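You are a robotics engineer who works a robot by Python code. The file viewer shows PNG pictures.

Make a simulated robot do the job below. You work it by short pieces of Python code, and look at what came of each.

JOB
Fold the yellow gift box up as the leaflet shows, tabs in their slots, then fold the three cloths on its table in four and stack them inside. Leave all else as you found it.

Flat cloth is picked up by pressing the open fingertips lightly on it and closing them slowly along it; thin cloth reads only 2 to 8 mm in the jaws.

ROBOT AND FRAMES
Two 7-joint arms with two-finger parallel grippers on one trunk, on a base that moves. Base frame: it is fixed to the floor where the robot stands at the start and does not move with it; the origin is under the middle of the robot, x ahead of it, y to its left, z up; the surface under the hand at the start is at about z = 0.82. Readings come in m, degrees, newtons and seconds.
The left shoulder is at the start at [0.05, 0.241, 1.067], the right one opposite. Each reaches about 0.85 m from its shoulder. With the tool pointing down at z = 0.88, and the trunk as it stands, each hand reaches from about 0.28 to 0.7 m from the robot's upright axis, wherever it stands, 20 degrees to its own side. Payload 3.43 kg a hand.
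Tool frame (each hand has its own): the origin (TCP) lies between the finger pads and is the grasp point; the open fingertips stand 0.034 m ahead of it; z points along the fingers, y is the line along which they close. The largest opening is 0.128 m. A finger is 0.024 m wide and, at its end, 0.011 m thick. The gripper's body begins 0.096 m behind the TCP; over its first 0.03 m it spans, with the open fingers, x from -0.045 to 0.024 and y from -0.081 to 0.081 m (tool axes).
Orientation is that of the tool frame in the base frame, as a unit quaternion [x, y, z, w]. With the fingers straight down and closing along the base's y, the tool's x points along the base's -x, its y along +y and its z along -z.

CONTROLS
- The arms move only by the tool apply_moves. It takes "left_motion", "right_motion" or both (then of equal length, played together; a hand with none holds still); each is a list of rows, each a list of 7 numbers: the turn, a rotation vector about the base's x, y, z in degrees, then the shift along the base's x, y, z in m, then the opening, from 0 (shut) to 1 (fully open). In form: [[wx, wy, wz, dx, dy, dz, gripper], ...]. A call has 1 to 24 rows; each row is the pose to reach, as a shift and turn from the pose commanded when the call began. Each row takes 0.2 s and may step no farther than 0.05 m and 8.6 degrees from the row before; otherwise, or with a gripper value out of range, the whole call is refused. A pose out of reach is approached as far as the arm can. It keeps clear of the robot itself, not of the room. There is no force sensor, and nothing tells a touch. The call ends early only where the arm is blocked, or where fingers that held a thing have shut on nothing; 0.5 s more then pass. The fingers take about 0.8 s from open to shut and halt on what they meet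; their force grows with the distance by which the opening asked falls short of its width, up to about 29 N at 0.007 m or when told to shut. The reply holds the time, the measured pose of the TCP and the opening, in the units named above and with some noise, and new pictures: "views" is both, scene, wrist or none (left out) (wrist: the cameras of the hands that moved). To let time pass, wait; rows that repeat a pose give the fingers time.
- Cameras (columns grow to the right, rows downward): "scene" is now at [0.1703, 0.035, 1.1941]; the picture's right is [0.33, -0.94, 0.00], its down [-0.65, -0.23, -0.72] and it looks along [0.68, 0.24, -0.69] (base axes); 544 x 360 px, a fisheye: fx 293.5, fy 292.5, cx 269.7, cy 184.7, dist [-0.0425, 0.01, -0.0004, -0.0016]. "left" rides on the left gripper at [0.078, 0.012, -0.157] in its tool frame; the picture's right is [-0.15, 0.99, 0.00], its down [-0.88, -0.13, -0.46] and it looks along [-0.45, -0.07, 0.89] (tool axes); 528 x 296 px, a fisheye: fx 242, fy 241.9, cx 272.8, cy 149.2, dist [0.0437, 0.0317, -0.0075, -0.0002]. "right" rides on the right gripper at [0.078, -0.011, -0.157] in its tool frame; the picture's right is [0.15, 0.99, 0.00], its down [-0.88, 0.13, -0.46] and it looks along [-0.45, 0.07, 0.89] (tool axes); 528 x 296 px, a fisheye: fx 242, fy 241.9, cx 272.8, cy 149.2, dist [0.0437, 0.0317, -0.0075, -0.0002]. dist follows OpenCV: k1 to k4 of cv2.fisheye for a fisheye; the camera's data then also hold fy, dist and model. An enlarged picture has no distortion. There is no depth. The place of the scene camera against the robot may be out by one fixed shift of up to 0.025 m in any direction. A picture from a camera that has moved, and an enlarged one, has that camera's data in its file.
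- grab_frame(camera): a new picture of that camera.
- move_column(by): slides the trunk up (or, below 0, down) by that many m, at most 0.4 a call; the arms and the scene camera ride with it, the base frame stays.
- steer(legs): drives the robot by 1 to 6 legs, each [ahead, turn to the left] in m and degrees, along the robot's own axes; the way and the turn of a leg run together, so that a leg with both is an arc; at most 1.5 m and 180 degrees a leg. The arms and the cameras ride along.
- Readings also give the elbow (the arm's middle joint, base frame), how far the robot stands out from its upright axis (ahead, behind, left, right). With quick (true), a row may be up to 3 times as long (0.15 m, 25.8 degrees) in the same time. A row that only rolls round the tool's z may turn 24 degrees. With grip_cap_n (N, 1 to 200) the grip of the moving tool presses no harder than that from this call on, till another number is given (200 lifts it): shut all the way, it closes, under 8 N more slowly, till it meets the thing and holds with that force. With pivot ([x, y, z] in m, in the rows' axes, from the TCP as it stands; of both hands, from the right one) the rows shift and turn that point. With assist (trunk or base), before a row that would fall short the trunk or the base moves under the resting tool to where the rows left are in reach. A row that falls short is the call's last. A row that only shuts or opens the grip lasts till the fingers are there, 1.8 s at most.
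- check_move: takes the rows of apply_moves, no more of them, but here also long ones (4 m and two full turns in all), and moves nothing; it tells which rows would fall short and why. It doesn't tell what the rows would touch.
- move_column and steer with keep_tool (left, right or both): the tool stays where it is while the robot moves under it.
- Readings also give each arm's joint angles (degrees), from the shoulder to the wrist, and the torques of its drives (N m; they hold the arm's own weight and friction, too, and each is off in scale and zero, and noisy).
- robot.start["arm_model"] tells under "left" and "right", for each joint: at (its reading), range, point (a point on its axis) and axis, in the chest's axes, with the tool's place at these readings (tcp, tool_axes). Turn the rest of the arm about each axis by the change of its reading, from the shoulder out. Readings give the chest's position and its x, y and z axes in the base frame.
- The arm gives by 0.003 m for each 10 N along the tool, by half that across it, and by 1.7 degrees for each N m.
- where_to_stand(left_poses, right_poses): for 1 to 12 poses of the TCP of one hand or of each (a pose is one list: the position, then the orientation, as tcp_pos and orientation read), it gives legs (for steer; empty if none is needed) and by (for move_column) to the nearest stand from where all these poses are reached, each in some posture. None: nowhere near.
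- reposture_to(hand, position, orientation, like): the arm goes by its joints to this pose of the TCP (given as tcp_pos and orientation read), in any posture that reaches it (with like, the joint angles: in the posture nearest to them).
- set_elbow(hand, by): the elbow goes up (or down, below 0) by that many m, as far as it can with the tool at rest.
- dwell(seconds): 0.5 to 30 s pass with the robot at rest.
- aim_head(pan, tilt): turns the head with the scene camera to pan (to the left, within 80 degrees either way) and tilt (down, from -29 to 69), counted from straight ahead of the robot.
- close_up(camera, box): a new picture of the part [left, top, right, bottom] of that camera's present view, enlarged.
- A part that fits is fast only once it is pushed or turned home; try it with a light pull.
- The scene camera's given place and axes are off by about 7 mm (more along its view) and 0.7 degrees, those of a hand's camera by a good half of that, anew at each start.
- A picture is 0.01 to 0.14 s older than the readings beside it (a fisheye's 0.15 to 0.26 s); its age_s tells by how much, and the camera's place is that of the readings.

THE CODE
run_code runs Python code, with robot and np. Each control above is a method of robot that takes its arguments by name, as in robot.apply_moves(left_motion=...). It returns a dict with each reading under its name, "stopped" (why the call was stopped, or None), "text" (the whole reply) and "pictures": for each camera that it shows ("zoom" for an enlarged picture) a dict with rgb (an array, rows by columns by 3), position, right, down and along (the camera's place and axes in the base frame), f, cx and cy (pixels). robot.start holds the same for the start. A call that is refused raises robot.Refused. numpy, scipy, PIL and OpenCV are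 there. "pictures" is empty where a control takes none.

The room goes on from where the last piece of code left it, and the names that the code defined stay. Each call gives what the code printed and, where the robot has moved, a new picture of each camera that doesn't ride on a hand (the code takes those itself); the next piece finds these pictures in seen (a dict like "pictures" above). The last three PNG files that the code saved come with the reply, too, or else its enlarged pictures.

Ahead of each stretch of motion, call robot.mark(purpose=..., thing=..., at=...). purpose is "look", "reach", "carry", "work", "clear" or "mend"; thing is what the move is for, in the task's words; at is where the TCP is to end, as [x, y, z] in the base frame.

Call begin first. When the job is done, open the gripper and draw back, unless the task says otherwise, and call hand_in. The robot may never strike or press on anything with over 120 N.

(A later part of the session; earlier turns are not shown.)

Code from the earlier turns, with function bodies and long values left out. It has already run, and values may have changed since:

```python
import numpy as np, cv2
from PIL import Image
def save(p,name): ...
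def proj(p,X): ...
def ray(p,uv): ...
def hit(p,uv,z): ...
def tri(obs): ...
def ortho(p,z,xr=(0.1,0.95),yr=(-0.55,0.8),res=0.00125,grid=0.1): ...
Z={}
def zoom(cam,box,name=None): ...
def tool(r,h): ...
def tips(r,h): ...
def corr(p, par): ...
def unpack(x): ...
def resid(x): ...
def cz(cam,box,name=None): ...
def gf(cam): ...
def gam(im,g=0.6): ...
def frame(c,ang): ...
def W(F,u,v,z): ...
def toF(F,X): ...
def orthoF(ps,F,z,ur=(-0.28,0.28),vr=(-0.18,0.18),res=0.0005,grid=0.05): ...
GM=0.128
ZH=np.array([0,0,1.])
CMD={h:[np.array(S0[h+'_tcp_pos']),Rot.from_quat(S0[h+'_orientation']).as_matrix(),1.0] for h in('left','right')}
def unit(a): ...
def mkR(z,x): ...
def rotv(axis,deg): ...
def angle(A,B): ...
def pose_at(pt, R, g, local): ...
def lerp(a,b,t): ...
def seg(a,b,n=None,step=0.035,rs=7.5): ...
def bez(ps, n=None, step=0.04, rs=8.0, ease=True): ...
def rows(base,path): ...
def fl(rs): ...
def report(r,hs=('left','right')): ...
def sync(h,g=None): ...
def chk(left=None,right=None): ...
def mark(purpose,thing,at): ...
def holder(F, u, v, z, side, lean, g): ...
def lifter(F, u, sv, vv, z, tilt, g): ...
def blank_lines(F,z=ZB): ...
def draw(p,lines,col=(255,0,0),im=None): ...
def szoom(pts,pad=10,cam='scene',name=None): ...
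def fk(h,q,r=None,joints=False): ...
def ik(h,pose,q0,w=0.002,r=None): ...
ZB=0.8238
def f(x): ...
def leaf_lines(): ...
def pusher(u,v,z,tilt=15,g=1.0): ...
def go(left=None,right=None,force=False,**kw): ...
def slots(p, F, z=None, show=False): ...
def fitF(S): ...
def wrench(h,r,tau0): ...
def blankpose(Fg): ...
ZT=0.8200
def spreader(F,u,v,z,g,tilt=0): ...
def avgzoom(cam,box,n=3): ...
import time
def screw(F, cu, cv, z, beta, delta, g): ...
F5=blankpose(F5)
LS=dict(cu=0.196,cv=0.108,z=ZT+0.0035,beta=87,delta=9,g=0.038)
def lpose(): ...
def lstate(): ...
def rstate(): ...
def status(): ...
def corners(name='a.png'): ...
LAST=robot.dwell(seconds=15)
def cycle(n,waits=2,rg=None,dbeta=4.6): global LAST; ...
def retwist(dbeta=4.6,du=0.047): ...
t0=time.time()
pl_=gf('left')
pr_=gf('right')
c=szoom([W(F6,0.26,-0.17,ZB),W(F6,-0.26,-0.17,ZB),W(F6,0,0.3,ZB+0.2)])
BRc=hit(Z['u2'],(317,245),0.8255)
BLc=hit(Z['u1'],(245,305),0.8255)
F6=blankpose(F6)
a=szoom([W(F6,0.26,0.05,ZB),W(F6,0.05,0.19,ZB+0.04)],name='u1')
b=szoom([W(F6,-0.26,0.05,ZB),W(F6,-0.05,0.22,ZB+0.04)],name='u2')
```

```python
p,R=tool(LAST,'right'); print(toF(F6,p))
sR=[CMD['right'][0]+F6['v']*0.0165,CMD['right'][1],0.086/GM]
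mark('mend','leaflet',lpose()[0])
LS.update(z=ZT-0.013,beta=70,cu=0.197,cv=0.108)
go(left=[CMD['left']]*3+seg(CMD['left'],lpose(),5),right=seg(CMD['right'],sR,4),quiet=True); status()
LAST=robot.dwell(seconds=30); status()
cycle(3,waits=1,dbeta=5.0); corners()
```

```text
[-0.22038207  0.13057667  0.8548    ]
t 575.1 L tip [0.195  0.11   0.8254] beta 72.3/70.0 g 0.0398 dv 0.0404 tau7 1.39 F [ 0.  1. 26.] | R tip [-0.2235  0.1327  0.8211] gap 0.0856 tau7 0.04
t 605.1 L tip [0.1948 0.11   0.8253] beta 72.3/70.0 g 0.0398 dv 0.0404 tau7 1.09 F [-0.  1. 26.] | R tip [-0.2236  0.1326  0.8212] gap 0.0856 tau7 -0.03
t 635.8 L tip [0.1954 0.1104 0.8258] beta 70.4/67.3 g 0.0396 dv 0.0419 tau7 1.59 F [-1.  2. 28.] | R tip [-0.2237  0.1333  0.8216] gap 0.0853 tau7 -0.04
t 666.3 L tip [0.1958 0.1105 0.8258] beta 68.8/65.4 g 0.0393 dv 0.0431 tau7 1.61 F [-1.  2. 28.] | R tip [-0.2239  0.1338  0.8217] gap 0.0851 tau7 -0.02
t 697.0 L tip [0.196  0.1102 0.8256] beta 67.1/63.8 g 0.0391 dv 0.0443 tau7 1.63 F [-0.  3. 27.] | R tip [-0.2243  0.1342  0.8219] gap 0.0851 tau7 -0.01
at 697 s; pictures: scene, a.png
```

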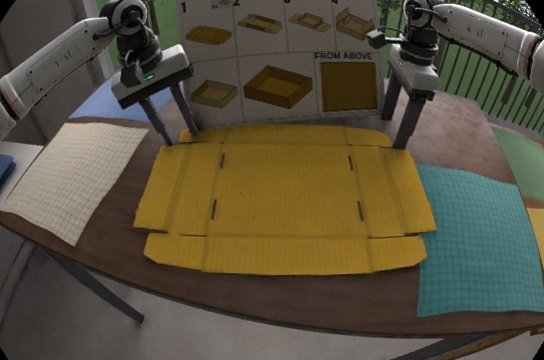

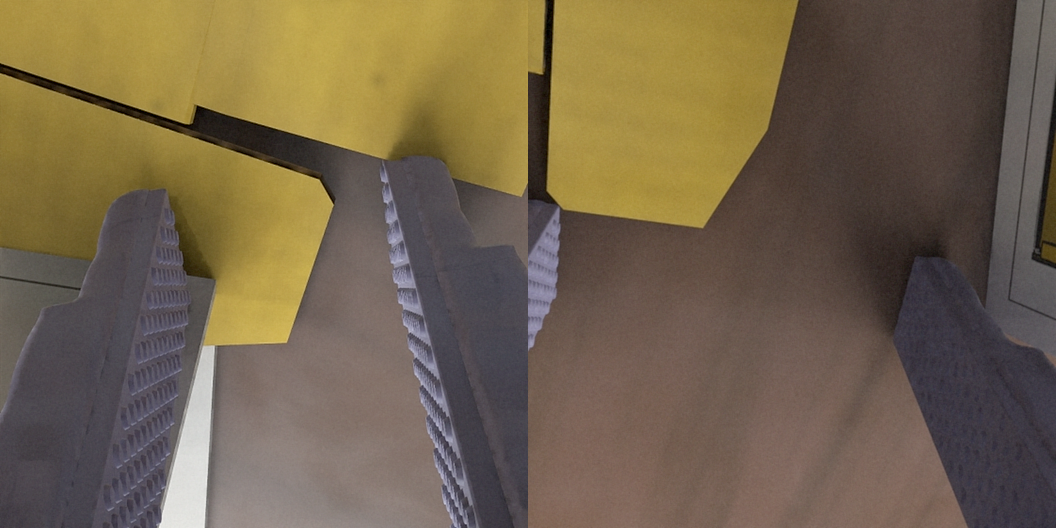

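```python
sR=[CMD['right'][0]+F6['v']*0.002-ZH*0.003,CMD['right'][1],0.090/GM]
_rt=retwist
retwist=lambda dbeta=4.6: _rt(dbeta,0.052)
retwist(5.2); LS['cu']=0.195
go(left=seg(CMD['left'],lpose(),2),right=seg(CMD['right'],sR,2),quiet=True)
LAST=robot.dwell(seconds=30); status()
def cycle2(n,dbeta):
    global LAST
    for i in range(n):
        if LAST['left_joint torques'][6]<0.6: print('load gone'); return
        retwist(dbeta); go(left=seg(CMD['left'],lpose(),2),quiet=True)
        LAST=robot.dwell(seconds=30); status(); t,b,g,dv=lstate()
        if t[2]>0.828 or abs(t[0]-LS['cu'])>0.007: print('check'); return
cycle2(3,5.2); corners()
```

```text
t 727.9 L tip [0.193  0.1111 0.826 ] beta 67.3/64.9 g 0.0453 dv 0.0465 tau7 1.30 F [ 2.  2. 27.] | R tip [-0.2245  0.1357  0.8208] gap 0.0892 tau7 0.0
t 758.6 L tip [0.1939 0.111  0.8259] beta 64.7/62.1 g 0.0451 dv 0.0486 tau7 1.29 F [ 1.  3. 27.] | R tip [-0.2244  0.1359  0.8208] gap 0.0892 tau7 0.03
t 790.0 L tip [0.1922 0.1085 0.8257] beta 62.0/61.4 g 0.0499 dv 0.0531 tau7 0.16 F [-3. -1. 28.] | R tip [-0.2237  0.1342  0.8207] gap 0.0897 tau7 0.01
load gone
at 791 s; pictures: scene, a.png
```

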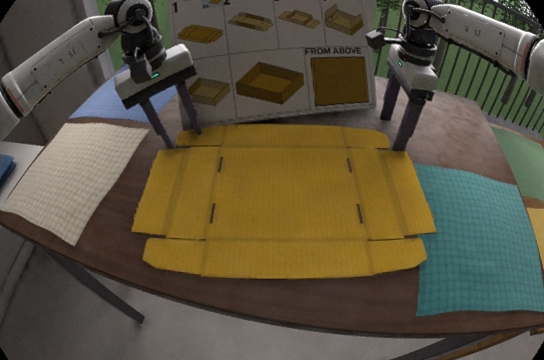

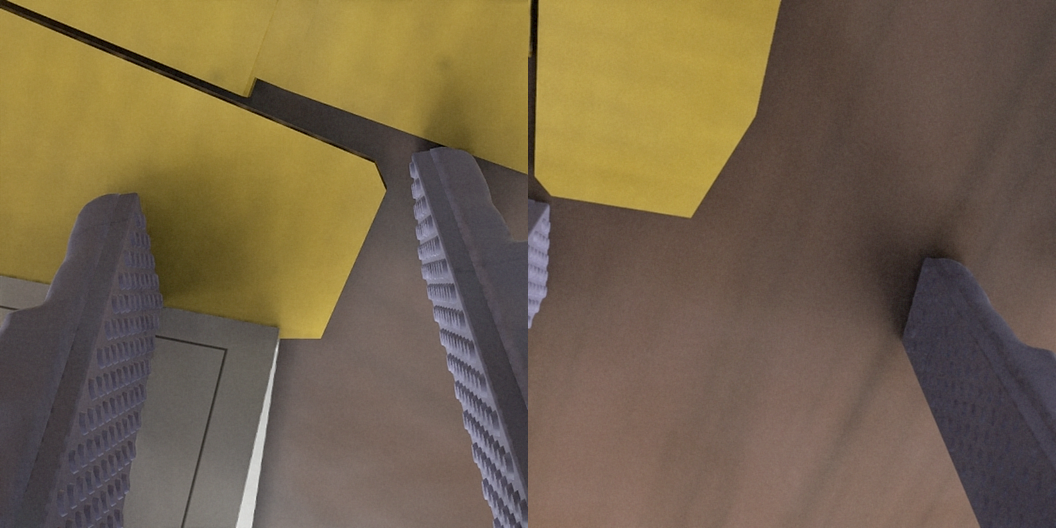

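```python
F6=blankpose(F6)
a=szoom([W(F6,0.26,0.05,ZB),W(F6,0.05,0.19,ZB+0.04)],name='u1'); b=szoom([W(F6,-0.26,0.05,ZB),W(F6,-0.05,0.26,ZB+0.04)],name='u2')
Image.fromarray(gam(np.hstack([draw(a,blank_lines(F6)),draw(b,blank_lines(F6))]),0.8)).save('a.png')
a=cz('left',[150,90,330,200],'v1'); b=cz('left',[235,130,300,195],'v2'); Image.fromarray(gam(np.hstack([draw(a,blank_lines(F6)),b['rgb']]),0.8)).save('b.png')
a=szoom([W(F6,0.21,0.13,ZB),W(F6,0.11,0.16,ZB)],pad=4,name='u3'); Image.fromarray(cv2.resize(gam(a['rgb'],0.7),None,fx=1.8,fy=1.8,interpolation=cv2.INTER_CUBIC)).save('c.png')
```

```text
[(1, 1), (1, -1), (-1, 1), (-1, -1)] [0.4447 0.1486 0.    ] [ 0.0384 -0.1143  0.    ] 20.08 0.0008
at 800 s; pictures: a.png, b.png, c.png
```

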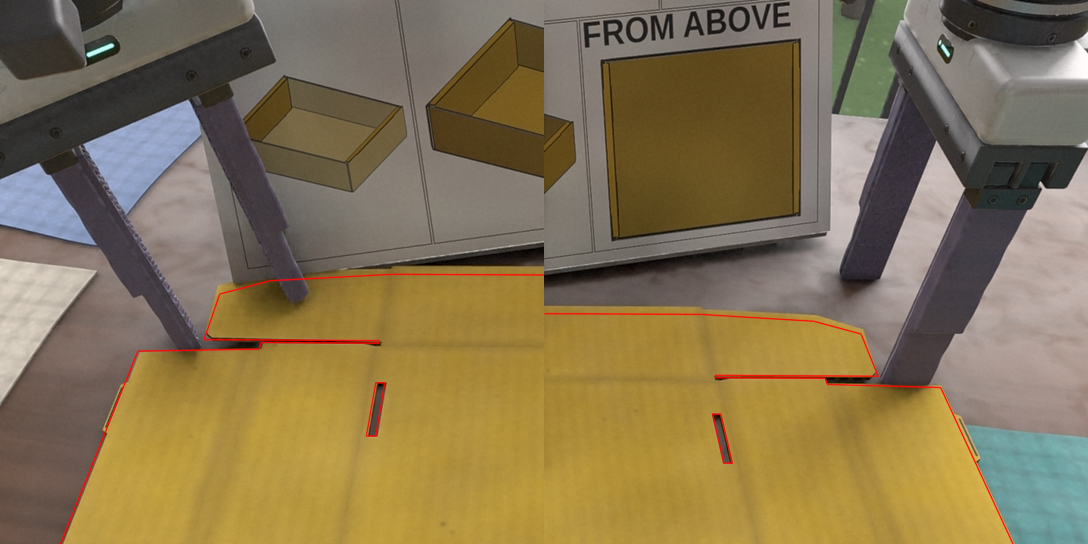

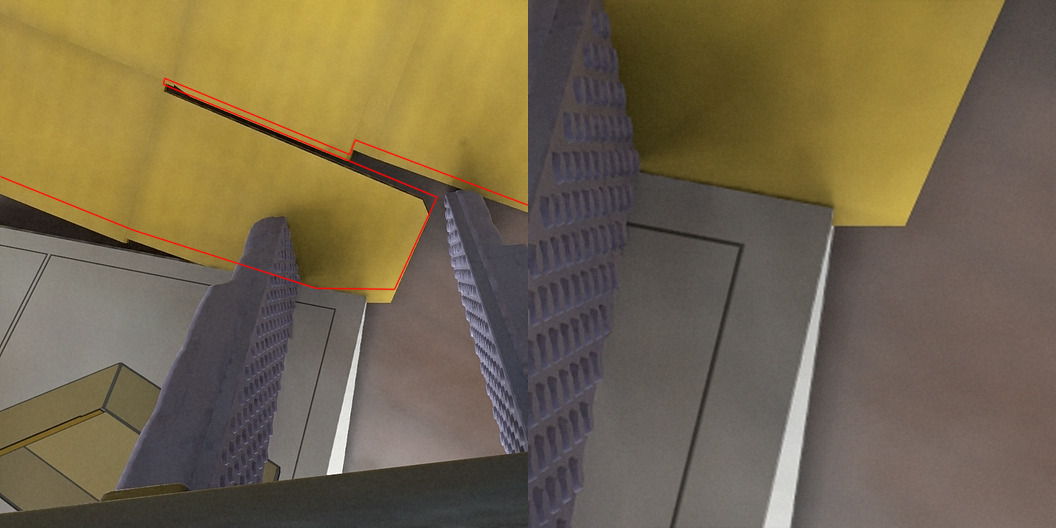

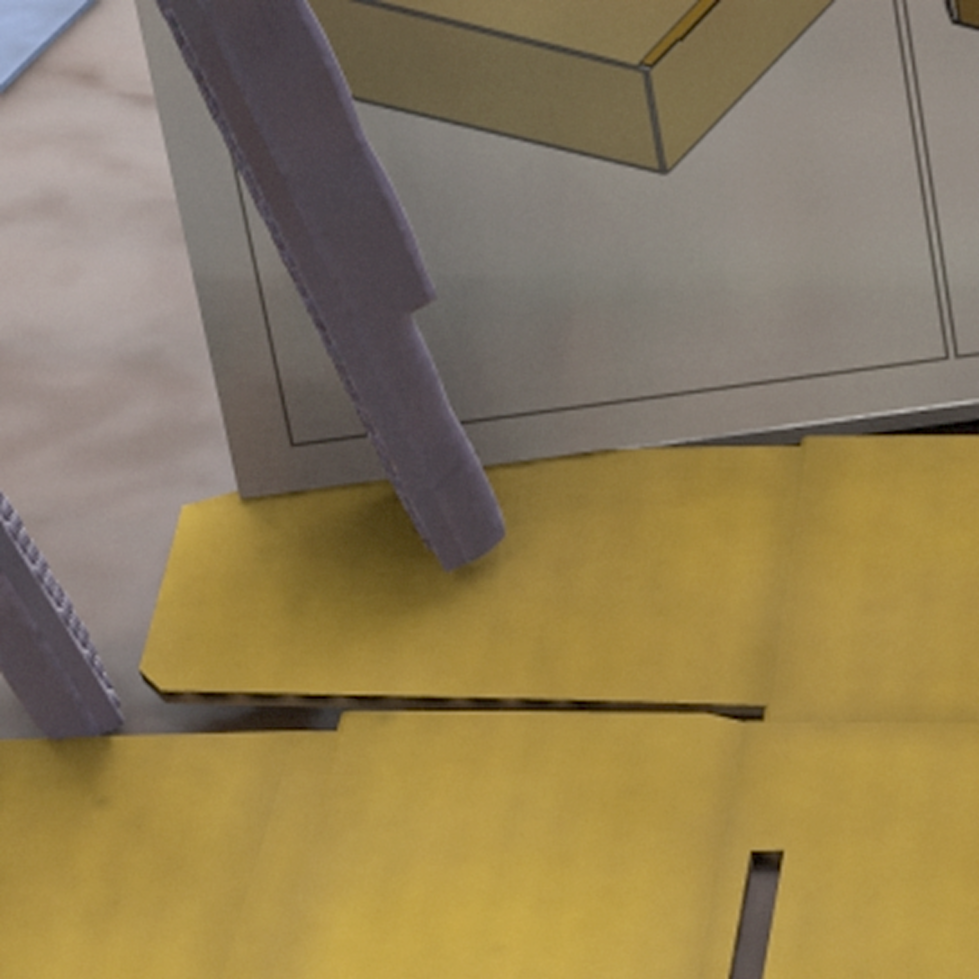

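```python
LS.update(cu=0.2035,cv=0.1135,beta=48,g=0.050,z=ZT-0.009)
mark('mend','leaflet',lpose()[0])
go(left=seg(CMD['left'],lpose(),6),quiet=True); status()
F6=blankpose(F6)
a=cz('left',[150,90,330,200],'v1'); b=szoom([W(F6,0.22,0.10,ZB),W(F6,0.11,0.17,ZB)],pad=4,name='u3'); Image.fromarray(gam(np.hstack([a['rgb'],b['rgb'][:528]]),0.8)).save('b.png')
```

```text
t 802.4 L tip [0.1988 0.1123 0.8276] beta 49.7/48.0 g 0.0481 dv 0.0611 tau7 0.56 F [-3. -5. 24.] | R tip [-0.2237  0.1344  0.8207] gap 0.0895 tau7 0.04
[(1, 1), (1, -1), (-1, 1), (-1, -1)] [0.446  0.1523 0.    ] [ 0.0414 -0.1118  0.    ] 19.67 0.001
at 805 s; pictures: scene, b.png
```

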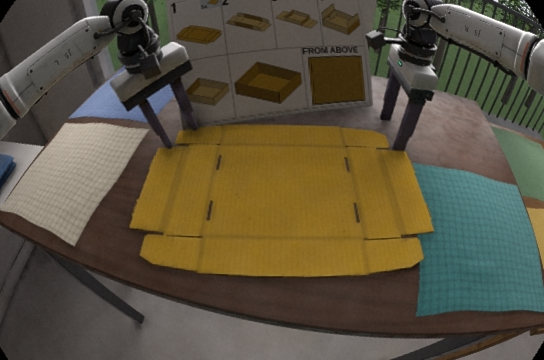

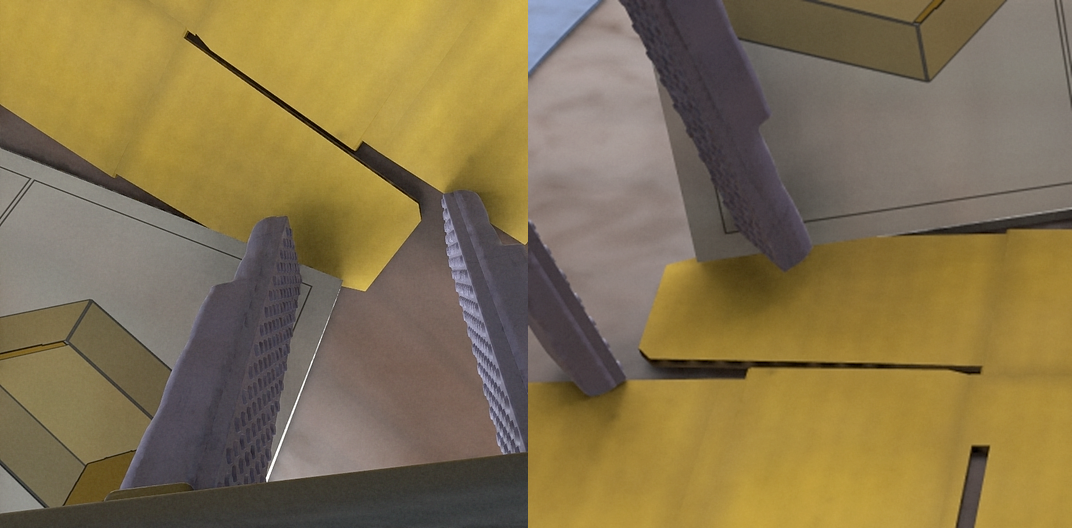

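```python
LS.update(cu=0.209,cv=0.1115,beta=69,g=0.0515,z=ZT+0.006,delta=7)
mark('mend','leaflet',lpose()[0])
p1=lpose(); LS.update(z=ZT-0.004); p2=lpose()
go(left=bez([CMD['left'],p1,p1,p2],n=6),quiet=True); status()
LS.update(z=ZT-0.012,beta=57.5)
go(left=seg(CMD['left'],lpose(),5),quiet=True); status()
a=cz('left',[150,90,330,200],'v1'); b=szoom([W(F6,0.24,0.09,ZB),W(F6,0.11,0.17,ZB)],pad=4,name='u3'); Image.fromarray(gam(np.hstack([a['rgb'],b['rgb'][:528]]),0.8)).save('b.png')
```

```text
t 807.7 L tip [0.2065 0.1102 0.826 ] beta 69.0/69.0 g 0.0515 dv 0.0473 tau7 -0.13 F [-2. -3. 15.] | R tip [-0.2238  0.1346  0.8207] gap 0.0897 tau7 0.01
t 809.5 L tip [0.2113 0.1149 0.8259] beta 57.9/57.5 g 0.0517 dv 0.0573 tau7 0.37 F [ 3.  8. 27.] | R tip [-0.2238  0.1346  0.8207] gap 0.0897 tau7 0.0
at 811 s; pictures: scene, b.png
```

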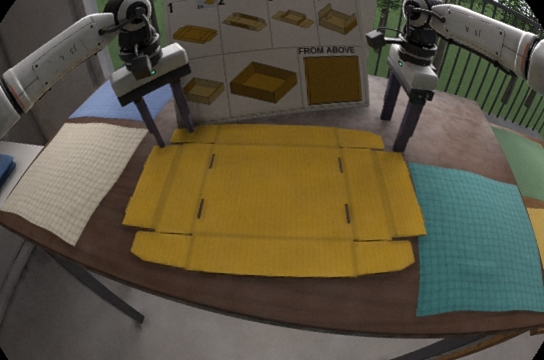

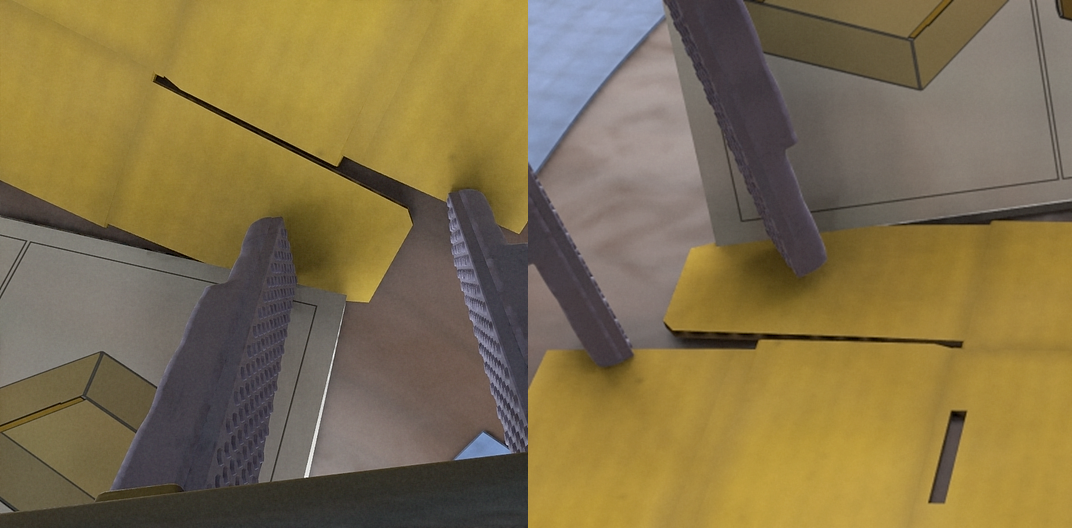

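```python
LS.update(z=ZT+0.010); p1=lpose()
LS.update(z=ZT+0.016,beta=70,cu=0.217,cv=0.112); p2=lpose()
mark('mend','leaflet',p2[0])
go(left=seg(CMD['left'],p1,3)+seg(p1,p2,2),quiet=True); status()
F6=blankpose(frame(W(F6,0.012,0,0),F6['ang']))
a=cz('left',[200,90,340,200],'v1'); b=szoom([W(F6,0.25,0.08,ZB),W(F6,0.13,0.17,ZB)],pad=4,name='u3')
Image.fromarray(gam(np.hstack([draw(a,blank_lines(F6,0.823)),draw(b,blank_lines(F6,0.823))[:528]]),0.8)).save('b.png')
print([toF(F5,W(F6,u,v,0)).round(4) for u,v in[(0.239,0.091),(0.207,0.1),(0.182,0.148)]])
```

```text
t 812.9 L tip [0.2174 0.1111 0.8369] beta 69.9/70.0 g 0.0524 dv 0.0467 tau7 0.03 F [ 0. -0. -0.] | R tip [-0.2237  0.1347  0.8207] gap 0.0895 tau7 0.02
[(1, 1), (1, -1), (-1, 1), (-1, -1)] [0.4412 0.1628 0.    ] [ 0.053  -0.1127  0.    ] 18.48 0.0002
[array([0.2511, 0.0879, 0.    ]), array([0.2187, 0.0957, 0.    ]), array([0.1919, 0.1427, 0.    ])]
at 816 s; pictures: scene, b.png
```

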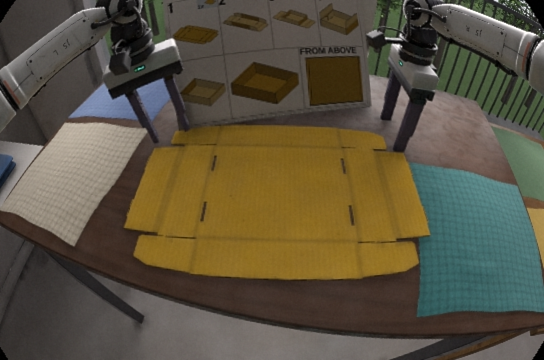

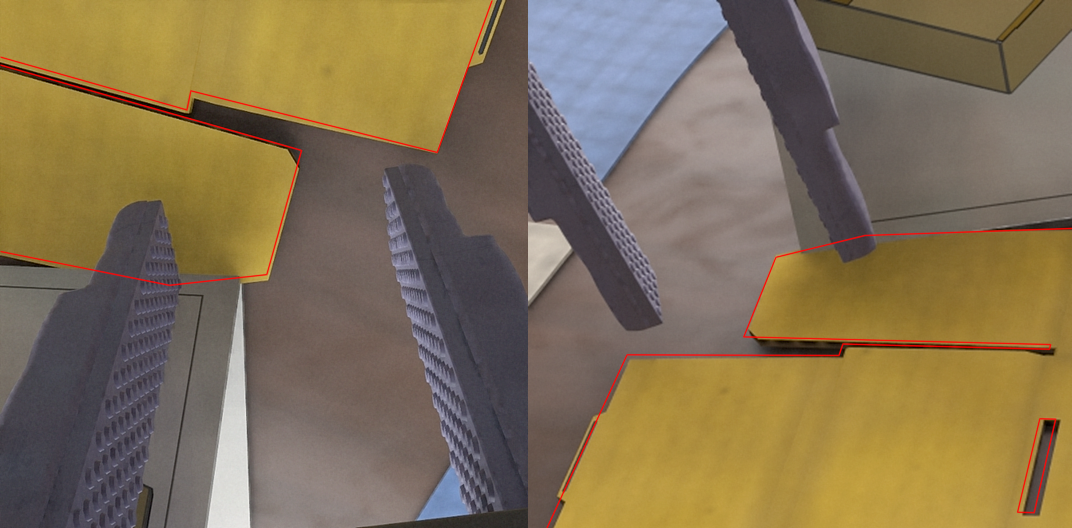

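```python
LS.update(z=ZT+0.008,beta=74,cu=0.214,cv=0.1135,delta=6.5); p1=lpose()
LS.update(z=ZT+0.001); p2=lpose()
mark('mend','leaflet',p2[0])
go(left=seg(CMD['left'],p1,2)+seg(p1,p2,2),quiet=True); status()
LS.update(z=ZT-0.004,beta=65); p1=lpose(); LS.update(z=ZT-0.010,beta=60); p2=lpose()
go(left=seg(CMD['left'],p1,3)+seg(p1,p2,3),quiet=True); status()
def leftlook():
    a=cz('left',[180,90,340,200],'v1'); b=szoom([W(F6,0.25,0.08,ZB),W(F6,0.13,0.17,ZB)],pad=4,name='u3'); Image.fromarray(gam(np.hstack([a['rgb'],b['rgb'][:528]]),0.8)).save('b.png')
leftlook()
```

```text
t 817.2 L tip [0.214  0.1131 0.8242] beta 74.0/74.0 g 0.0522 dv 0.0424 tau7 0.09 F [-0.  0.  5.] | R tip [-0.2237  0.1347  0.8207] gap 0.0895 tau7 -0.01
t 819.3 L tip [0.216  0.1138 0.8242] beta 62.7/60.0 g 0.0515 dv 0.0532 tau7 1.39 F [-4.  4. 22.] | R tip [-0.2238  0.1353  0.8207] gap 0.0895 tau7 0.03
at 821 s; pictures: scene, b.png
```

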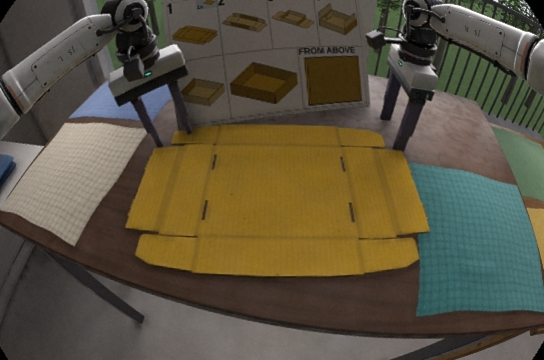

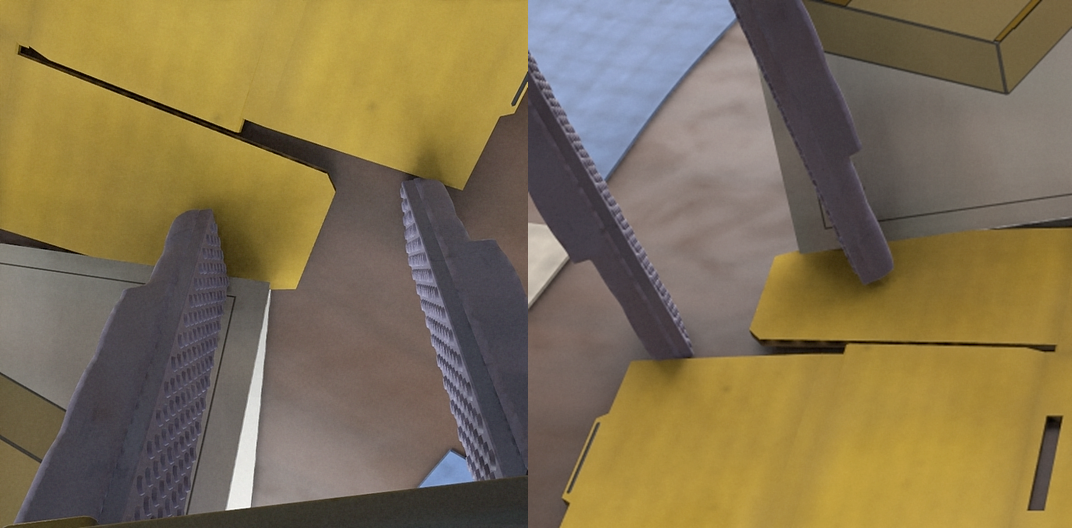

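```python
for i in range(6):
    LAST=robot.dwell(seconds=20); status(); t,b,g,dv=lstate()
    if LAST['left_joint torques'][6]<0.35 or t[2]>0.8265: break
    LS['beta']=b-3.8
    go(left=seg(CMD['left'],lpose(),2),quiet=True); status()
    if LAST['left_joint torques'][6]<0.5: break
leftlook()
```

```text
t 844.7 L tip [0.2104 0.1137 0.8251] beta 61.8/60.0 g 0.0513 dv 0.0539 tau7 0.86 F [-2. -4. 22.] | R tip [-0.2238  0.1347  0.8207] gap 0.0897 tau7 0.04
t 846.1 L tip [0.2113 0.1142 0.8242] beta 58.9/58.0 g 0.0513 dv 0.0563 tau7 0.35 F [-0. -1. 22.] | R tip [-0.2239  0.1346  0.8207] gap 0.0897 tau7 0.07
at 847 s; pictures: scene, b.png
```

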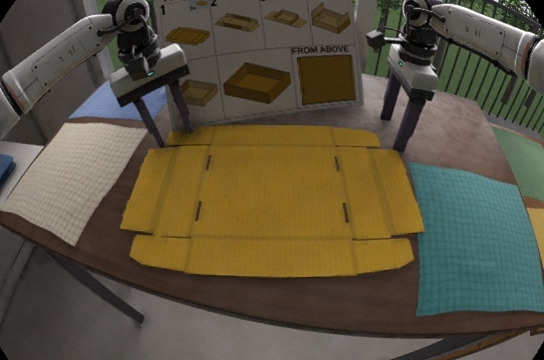

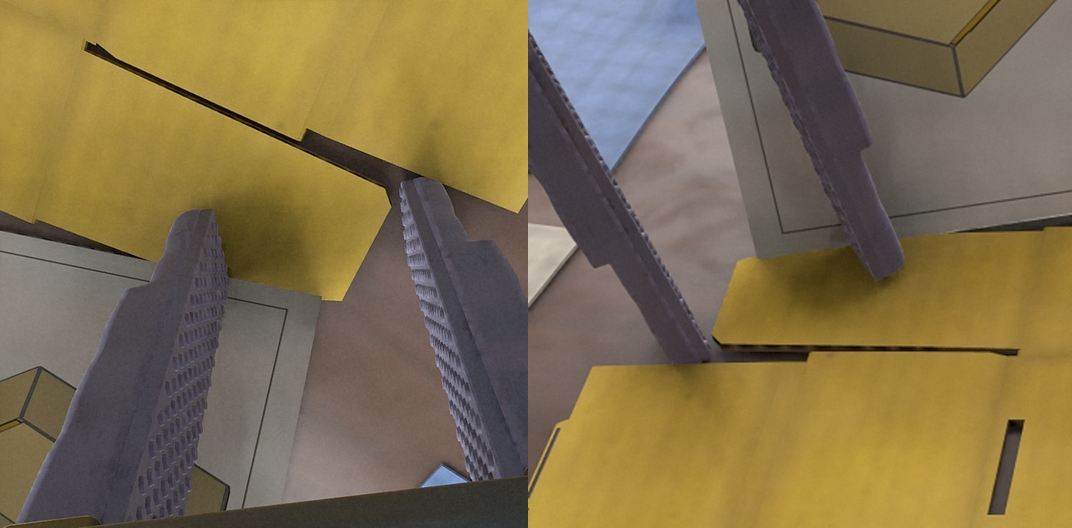

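```python
ZB=0.8227
F6=blankpose(frame(W(F6,0.011,0,0),F6['ang']))
F5old=F5; F5=F6   # the left poses are now given in the blank's present axes
LS.update(cu=0.2045,cv=0.1185,beta=67,g=0.040,delta=7.5,z=ZT+0.010); p1=lpose()
c0=list(CMD['left']); cU=[c0[0]+ZH*0.019,c0[1],c0[2]]
LS.update(z=ZT+0.001); p2=lpose()
rH=spreader(F6,-0.13,0.0,ZB-0.004,0.089/GM); r0=list(CMD['right'])
rp=bez([r0,[r0[0]+ZH*0.035,r0[1],r0[2]],[rH[0]+ZH*0.04,rH[1],rH[2]],rH],n=9)
mark('mend','leaflet',p2[0])
go(left=seg(c0,cU,3)+seg(cU,p1,3)+seg(p1,p2,3),right=rp); status()
leftlook()
```

```text
[(1, 1), (1, -1), (-1, 1), (-1, -1)] [0.4393 0.1738 0.    ] [ 0.0639 -0.1107  0.    ] 20.02 0.0003
t 855.4
left tcp [0.4772 0.4096 0.8576] err mm [-0.4 -0.2  2.9] deg 0.15 gap 0.0403 q [87.2, 33.6, -80.3, 67.8, -91.2, 90.5, -123.4]
right tcp [0.4835 0.0529 0.8575] err mm [-0.3  1.2  4.8] deg 0.42 gap 0.0897 q [112.1, 26.6, -115.0, 95.1, -71.0, 74.5, -27.8]
t 855.4 L tip [0.2045 0.118  0.8239] beta 67.1/67.0 g 0.0403 dv 0.0448 tau7 -0.08 F [-0.  0.  4.] | R tip [-1.289e-01  1.000e-04  8.235e-01] gap 0.0897 tau7 0.03
at 857 s; pictures: scene, b.png
```

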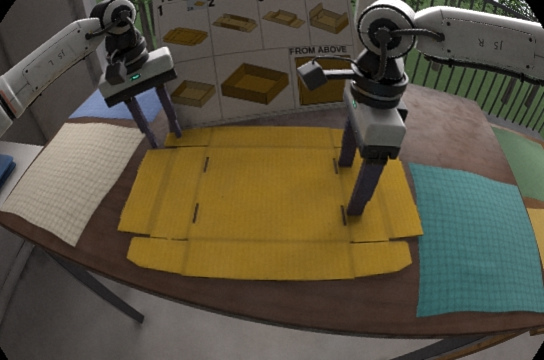

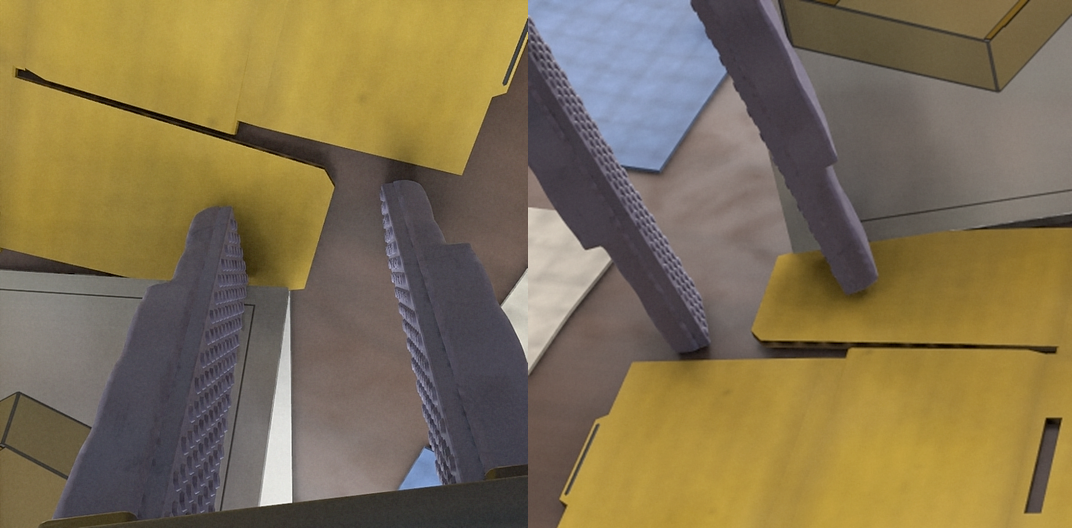

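```python
LS.update(z=ZT-0.004,beta=57,cv=0.1175,cu=0.2035); p1=lpose(); LS.update(z=ZT-0.011,beta=51); p2=lpose()
rH=spreader(F6,-0.13,0.0,ZB-0.007,0.089/GM)
mark('mend','leaflet',p2[0])
go(left=seg(CMD['left'],p1,3)+seg(p1,p2,3),right=seg(CMD['right'],rH,2),quiet=True); status()
leftlook()
for i in range(3):
    t,b,g,dv=lstate()
    if t[2]>0.8265 or LAST['left_joint torques'][6]<0.3: break
    LAST=robot.dwell(seconds=20); status(); t,b,g,dv=lstate()
    if LAST['left_joint torques'][6]<0.25 or t[2]>0.8265: break
    LS['beta']=b-3.2
    go(left=seg(CMD['left'],lpose(),2),quiet=True); status()
a=cz('left',[180,90,340,200],'v1'); b=szoom([W(F6,0.25,0.08,ZB),W(F6,0.13,0.17,ZB)],pad=4,name='u3'); Image.fromarray(gam(np.hstack([a['rgb'],b['rgb'][:528]]),0.8)).save('c.png')
```

```text
STOPPED stopped in row 3 (right hand): the arm was blocked; the commanded pose is now the measured one
t: 858.0
left_tcp_pos: [0.4782, 0.4109, 0.8577]
left_orientation: [-0.383, 0.921, -0.056, 0.028]
left_finger_gap: 0.0405
left_joint angles: [87.4, 33.7, -80.4, 68.3, -91.8, 90.3, -120.7]
left_joint torques: [14.71, 0.14, 5.53, 0.63, 0.03, -0.4, 0.02]
left_elbow: [0.162, 0.483, 1.058]
right_tcp_pos: [0.4844, 0.053, 0.8577]
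right_orientation: [0.576, 0.818, -0.001, 0.0]
right_finger_gap: 0.0899
right_joint angles: [112.1, 26.6, -114.9, 94.9, -70.9, 74.7, -28.1]
right_joint torques: [12.15, -0.56, 4.95, -2.08, 0.23, 0.02, -0.06]
right_elbow: [0.424, -0.232, 1.167]
left joints allow a turn about the tool's z of: [50.0, -290.0]
right joints allow a turn about the tool's z of: [210.0, -140.0]
trunk travel left (down, up): [-0.239, 0.162]
robot x, y, heading: [-0.0001, -0.0048, 20.1]
stands out: [0.63, 0.28, 0.46, 0.43]
chest position: [-0.0003, -0.0001, 1.0674]
chest axes: [[0.9383, 0.3459, 0.0004], [-0.3459, 0.9383, -0.0001], [-0.0004, -0.0001, 1.0]]
head pan, tilt: [0.0, 50.1]
stopped in row 3 (right hand): the arm was blocked; the commanded pose is now the measured one
t 858.0 L tip [0.2057 0.1197 0.824 ] beta 64.8/51.0 g 0.0405 dv 0.0466 tau7 0.02 F [-1.  0.  2.] | R tip [-0.129   0.0009  0.8237] gap 0.0899 tau7 -0.06
at 861 s; pictures: scene, b.png, c.png
```

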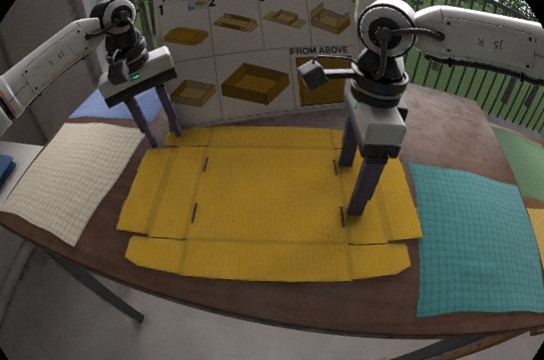

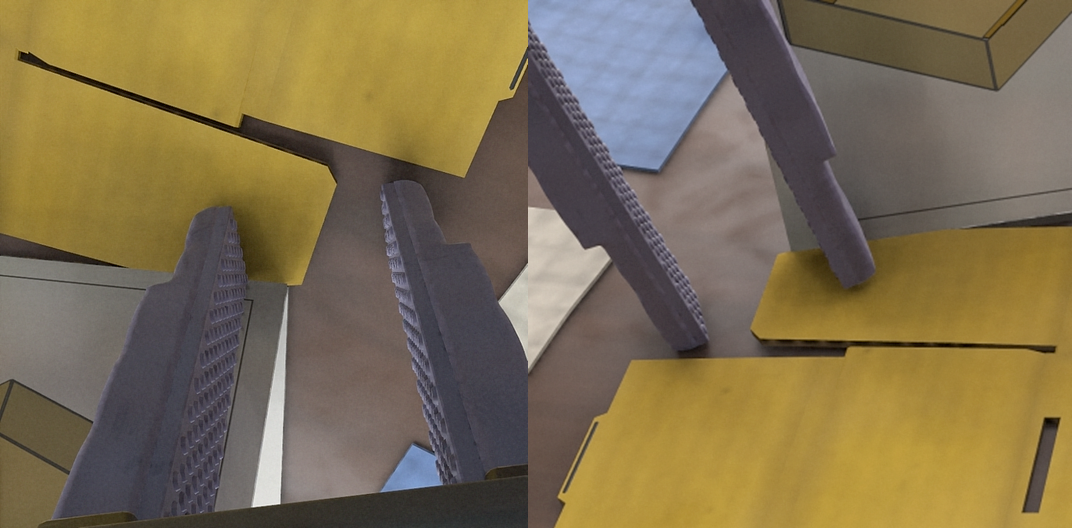

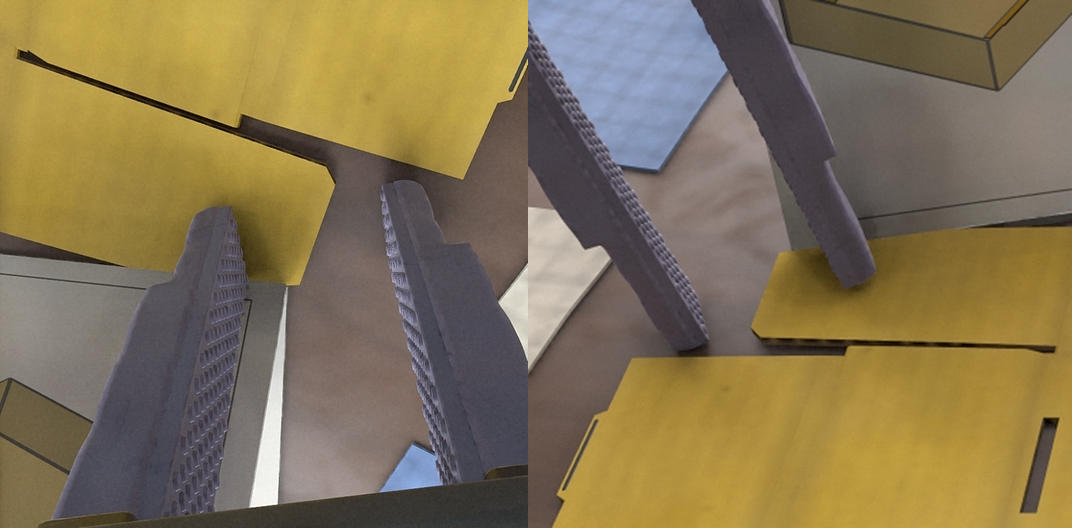

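```python
sync('left'); sync('right')
LS.update(z=ZT-0.004,beta=57,cv=0.118,cu=0.2035); p1=lpose(); LS.update(z=ZT-0.011,beta=51); p2=lpose()
rH=spreader(F6,-0.129,0.0,ZB-0.003,0.089/GM)
mark('mend','leaflet',p2[0])
r=go(left=seg(CMD['left'],p1,3)+seg(p1,p2,3),right=seg(CMD['right'],rH,6),quiet=True); status()
leftlook()
```

```text
t 863.0 L tip [0.2067 0.1207 0.8243] beta 52.6/51.0 g 0.0386 dv 0.0534 tau7 1.01 F [-1.  9. 25.] | R tip [-0.1284 -0.0011  0.8236] gap 0.0897 tau7 -0.02
at 864 s; pictures: scene, b.png
```

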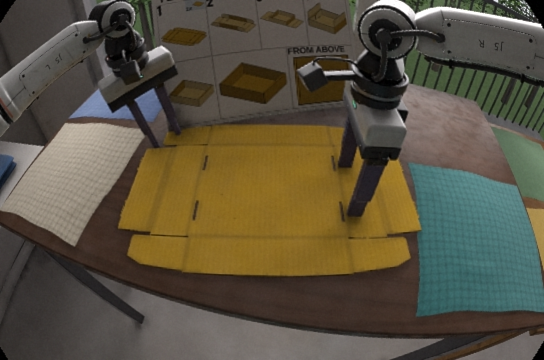

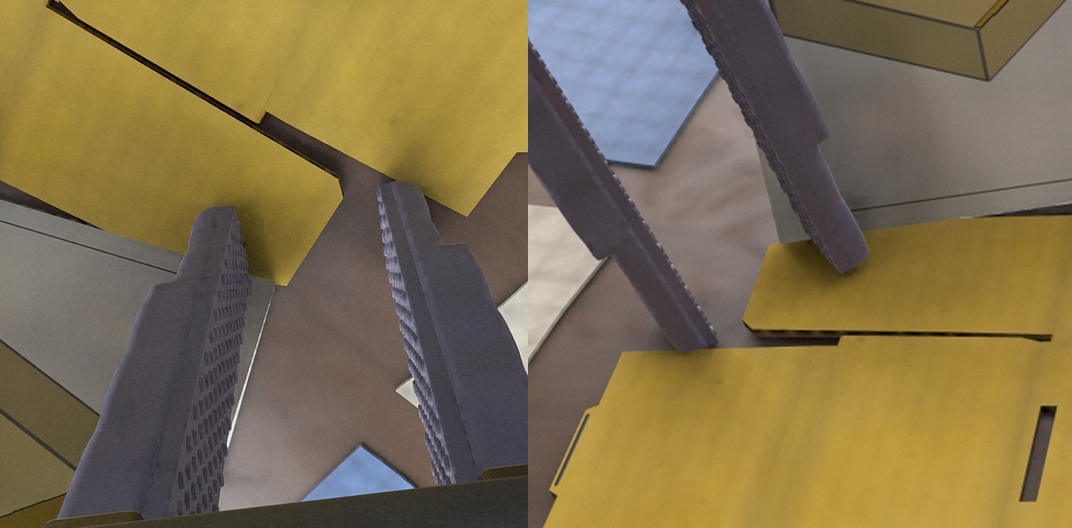

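```python
LS.update(cu=0.2055,cv=0.1195)
for i in range(5):
    t,b,g,dv=lstate(); LS['beta']=b-3.0
    if g<0.045 and b<50: LS['g']+=0.003; LS['beta']+=2.3
    r=go(left=seg(CMD['left'],lpose(),2),quiet=True); status()
    if r['stopped'] or LAST['left_joint torques'][6]<0.35: break
    LAST=robot.dwell(seconds=20); status(); t,b,g,dv=lstate()
    if LAST['left_joint torques'][6]<0.25 or t[2]>0.8262 or abs(t[0]-0.2055)>0.005: break
leftlook()
```

```text
t 869.1 L tip [0.2062 0.121  0.8241] beta 50.5/49.6 g 0.0391 dv 0.0549 tau7 0.70 F [-2.  5. 24.] | R tip [-0.1292 -0.002   0.8235] gap 0.0897 tau7 -0.03
t 889.4 L tip [0.2067 0.1199 0.8237] beta 49.3/49.6 g 0.0405 dv 0.0563 tau7 0.17 F [-4.  5. 24.] | R tip [-0.1293 -0.0018  0.8235] gap 0.0897 tau7 0.08
at 891 s; pictures: scene, b.png
```

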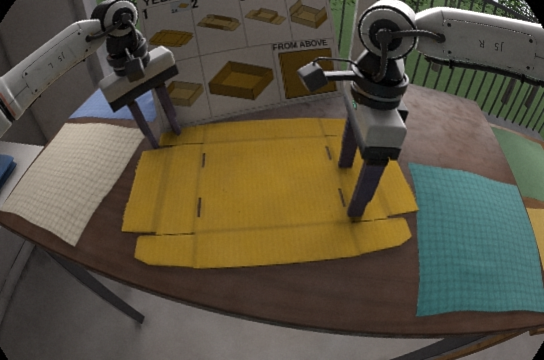

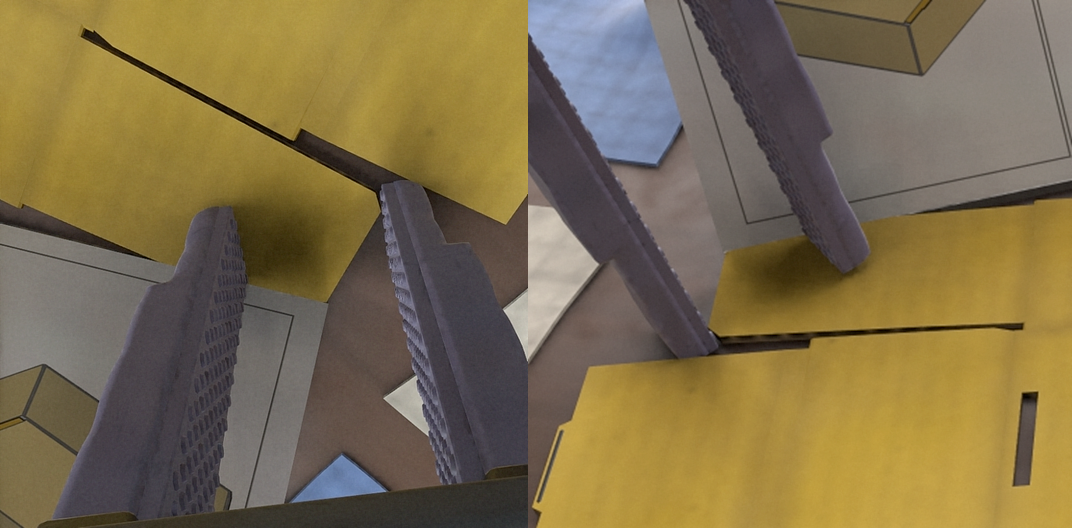

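```python
F7=blankpose(frame(W(F6,0.012,0.018,0),F6['ang']+6))
sc=cz('scene',[100,60,430,280],'w0s')
Image.fromarray(cv2.resize(draw(sc,blank_lines(F7,ZB)+leaf_lines()),None,fx=1.9,fy=1.9,interpolation=cv2.INTER_CUBIC)).save('a.png')
pl_=gf('left'); pr_=gf('right')
Image.fromarray(cv2.resize(np.vstack([pl_['rgb'],pr_['rgb']]),None,fx=2,fy=2,interpolation=cv2.INTER_CUBIC)).save('b.png')
a=cz('right',[300,0,470,110]); Image.fromarray(gam(a['rgb'])).save('c.png')
```

```text
[(1, 1), (1, -1), (-1, 1), (-1, -1)] [0.4553 0.1825 0.    ] [ 0.0665 -0.0926  0.    ] 25.46 0.0005
at 899 s; pictures: a.png, b.png, c.png
```

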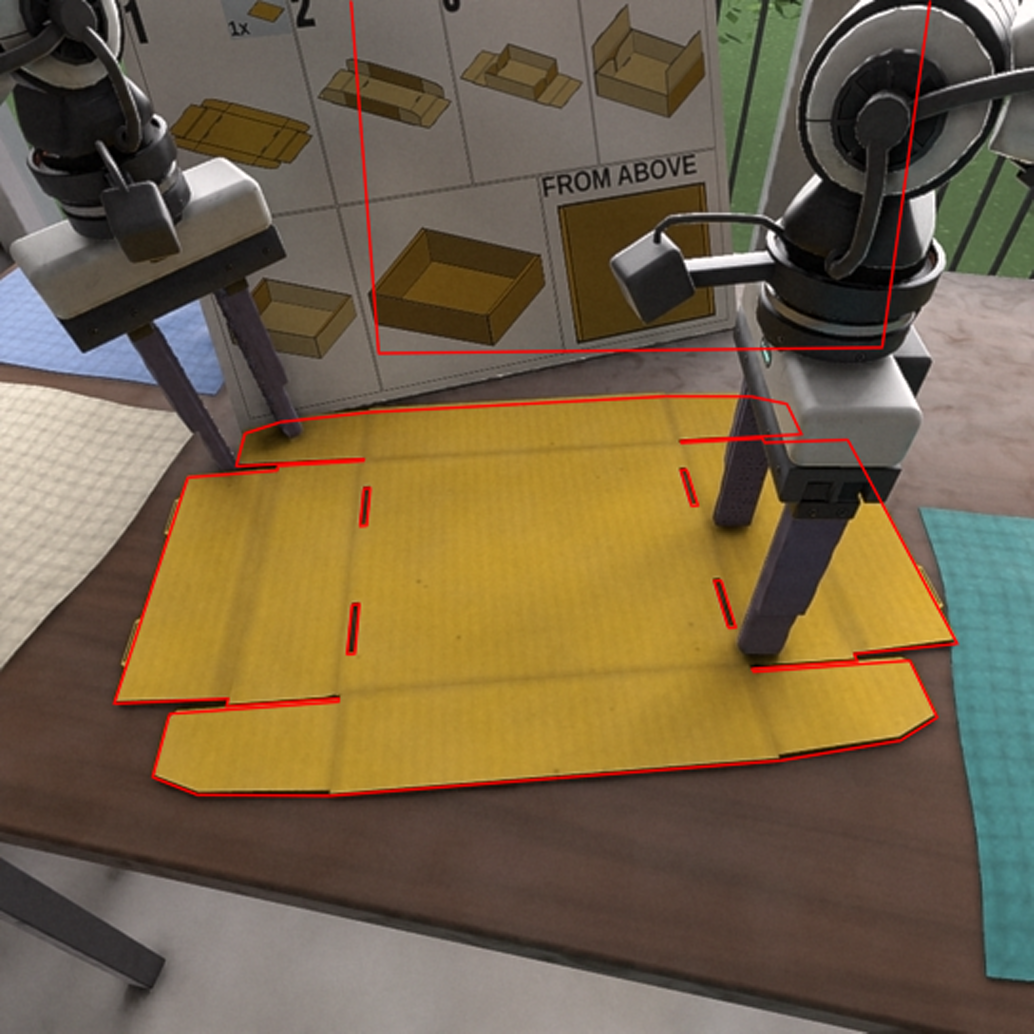

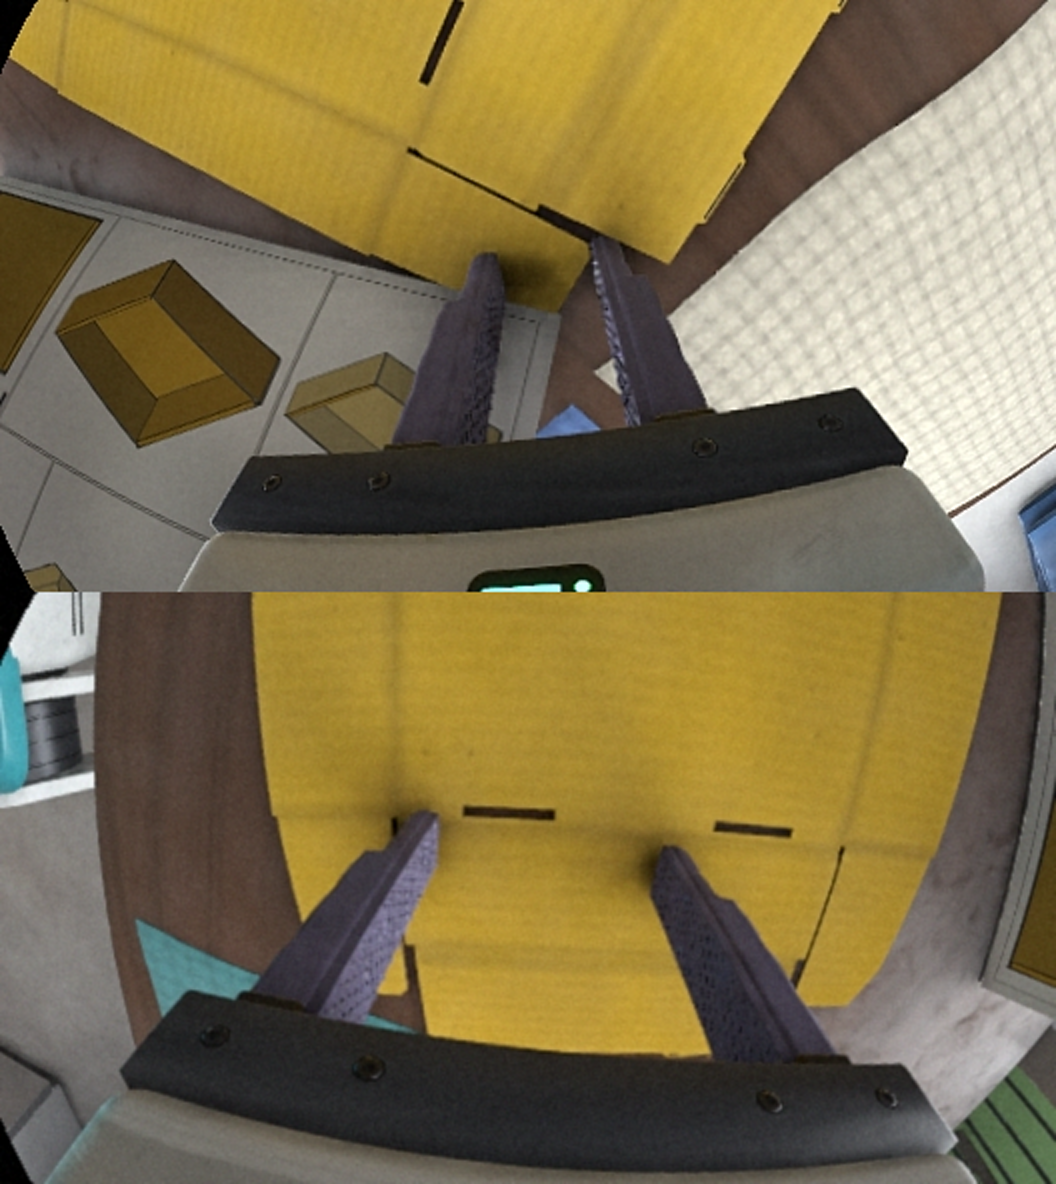

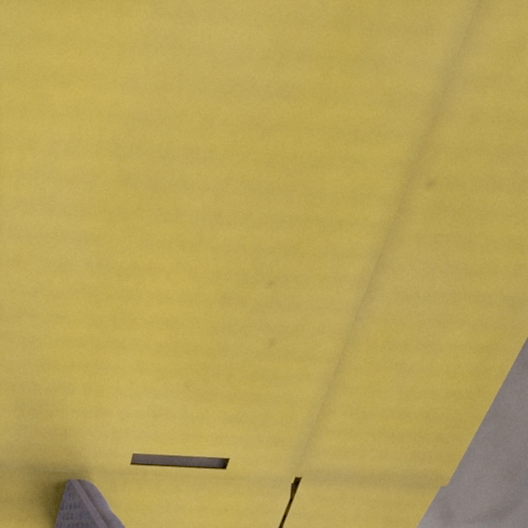

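```python
ims=[]
for i in range(4):
    a=cz('left',[215,105,305,185]); ims.append(a['rgb'])
    if i<3: LAST=robot.dwell(seconds=1.5)
F7=blankpose(F7); status()
Image.fromarray(gam(np.vstack([np.hstack(ims[:2]),np.hstack(ims[2:])]),0.8)).save('a.png')
```

```text
[(1, 1), (1, -1), (-1, 1), (-1, -1)] [0.4617 0.1831 0.    ] [ 0.0649 -0.0865  0.    ] 26.71 0.0003
t 909.4 L tip [0.2071 0.1206 0.8237] beta 49.5/49.6 g 0.0403 dv 0.0561 tau7 0.16 F [-1.  0.  5.] | R tip [-0.1294 -0.0011  0.8235] gap 0.0899 tau7 0.01
at 911 s; pictures: scene, a.png
```

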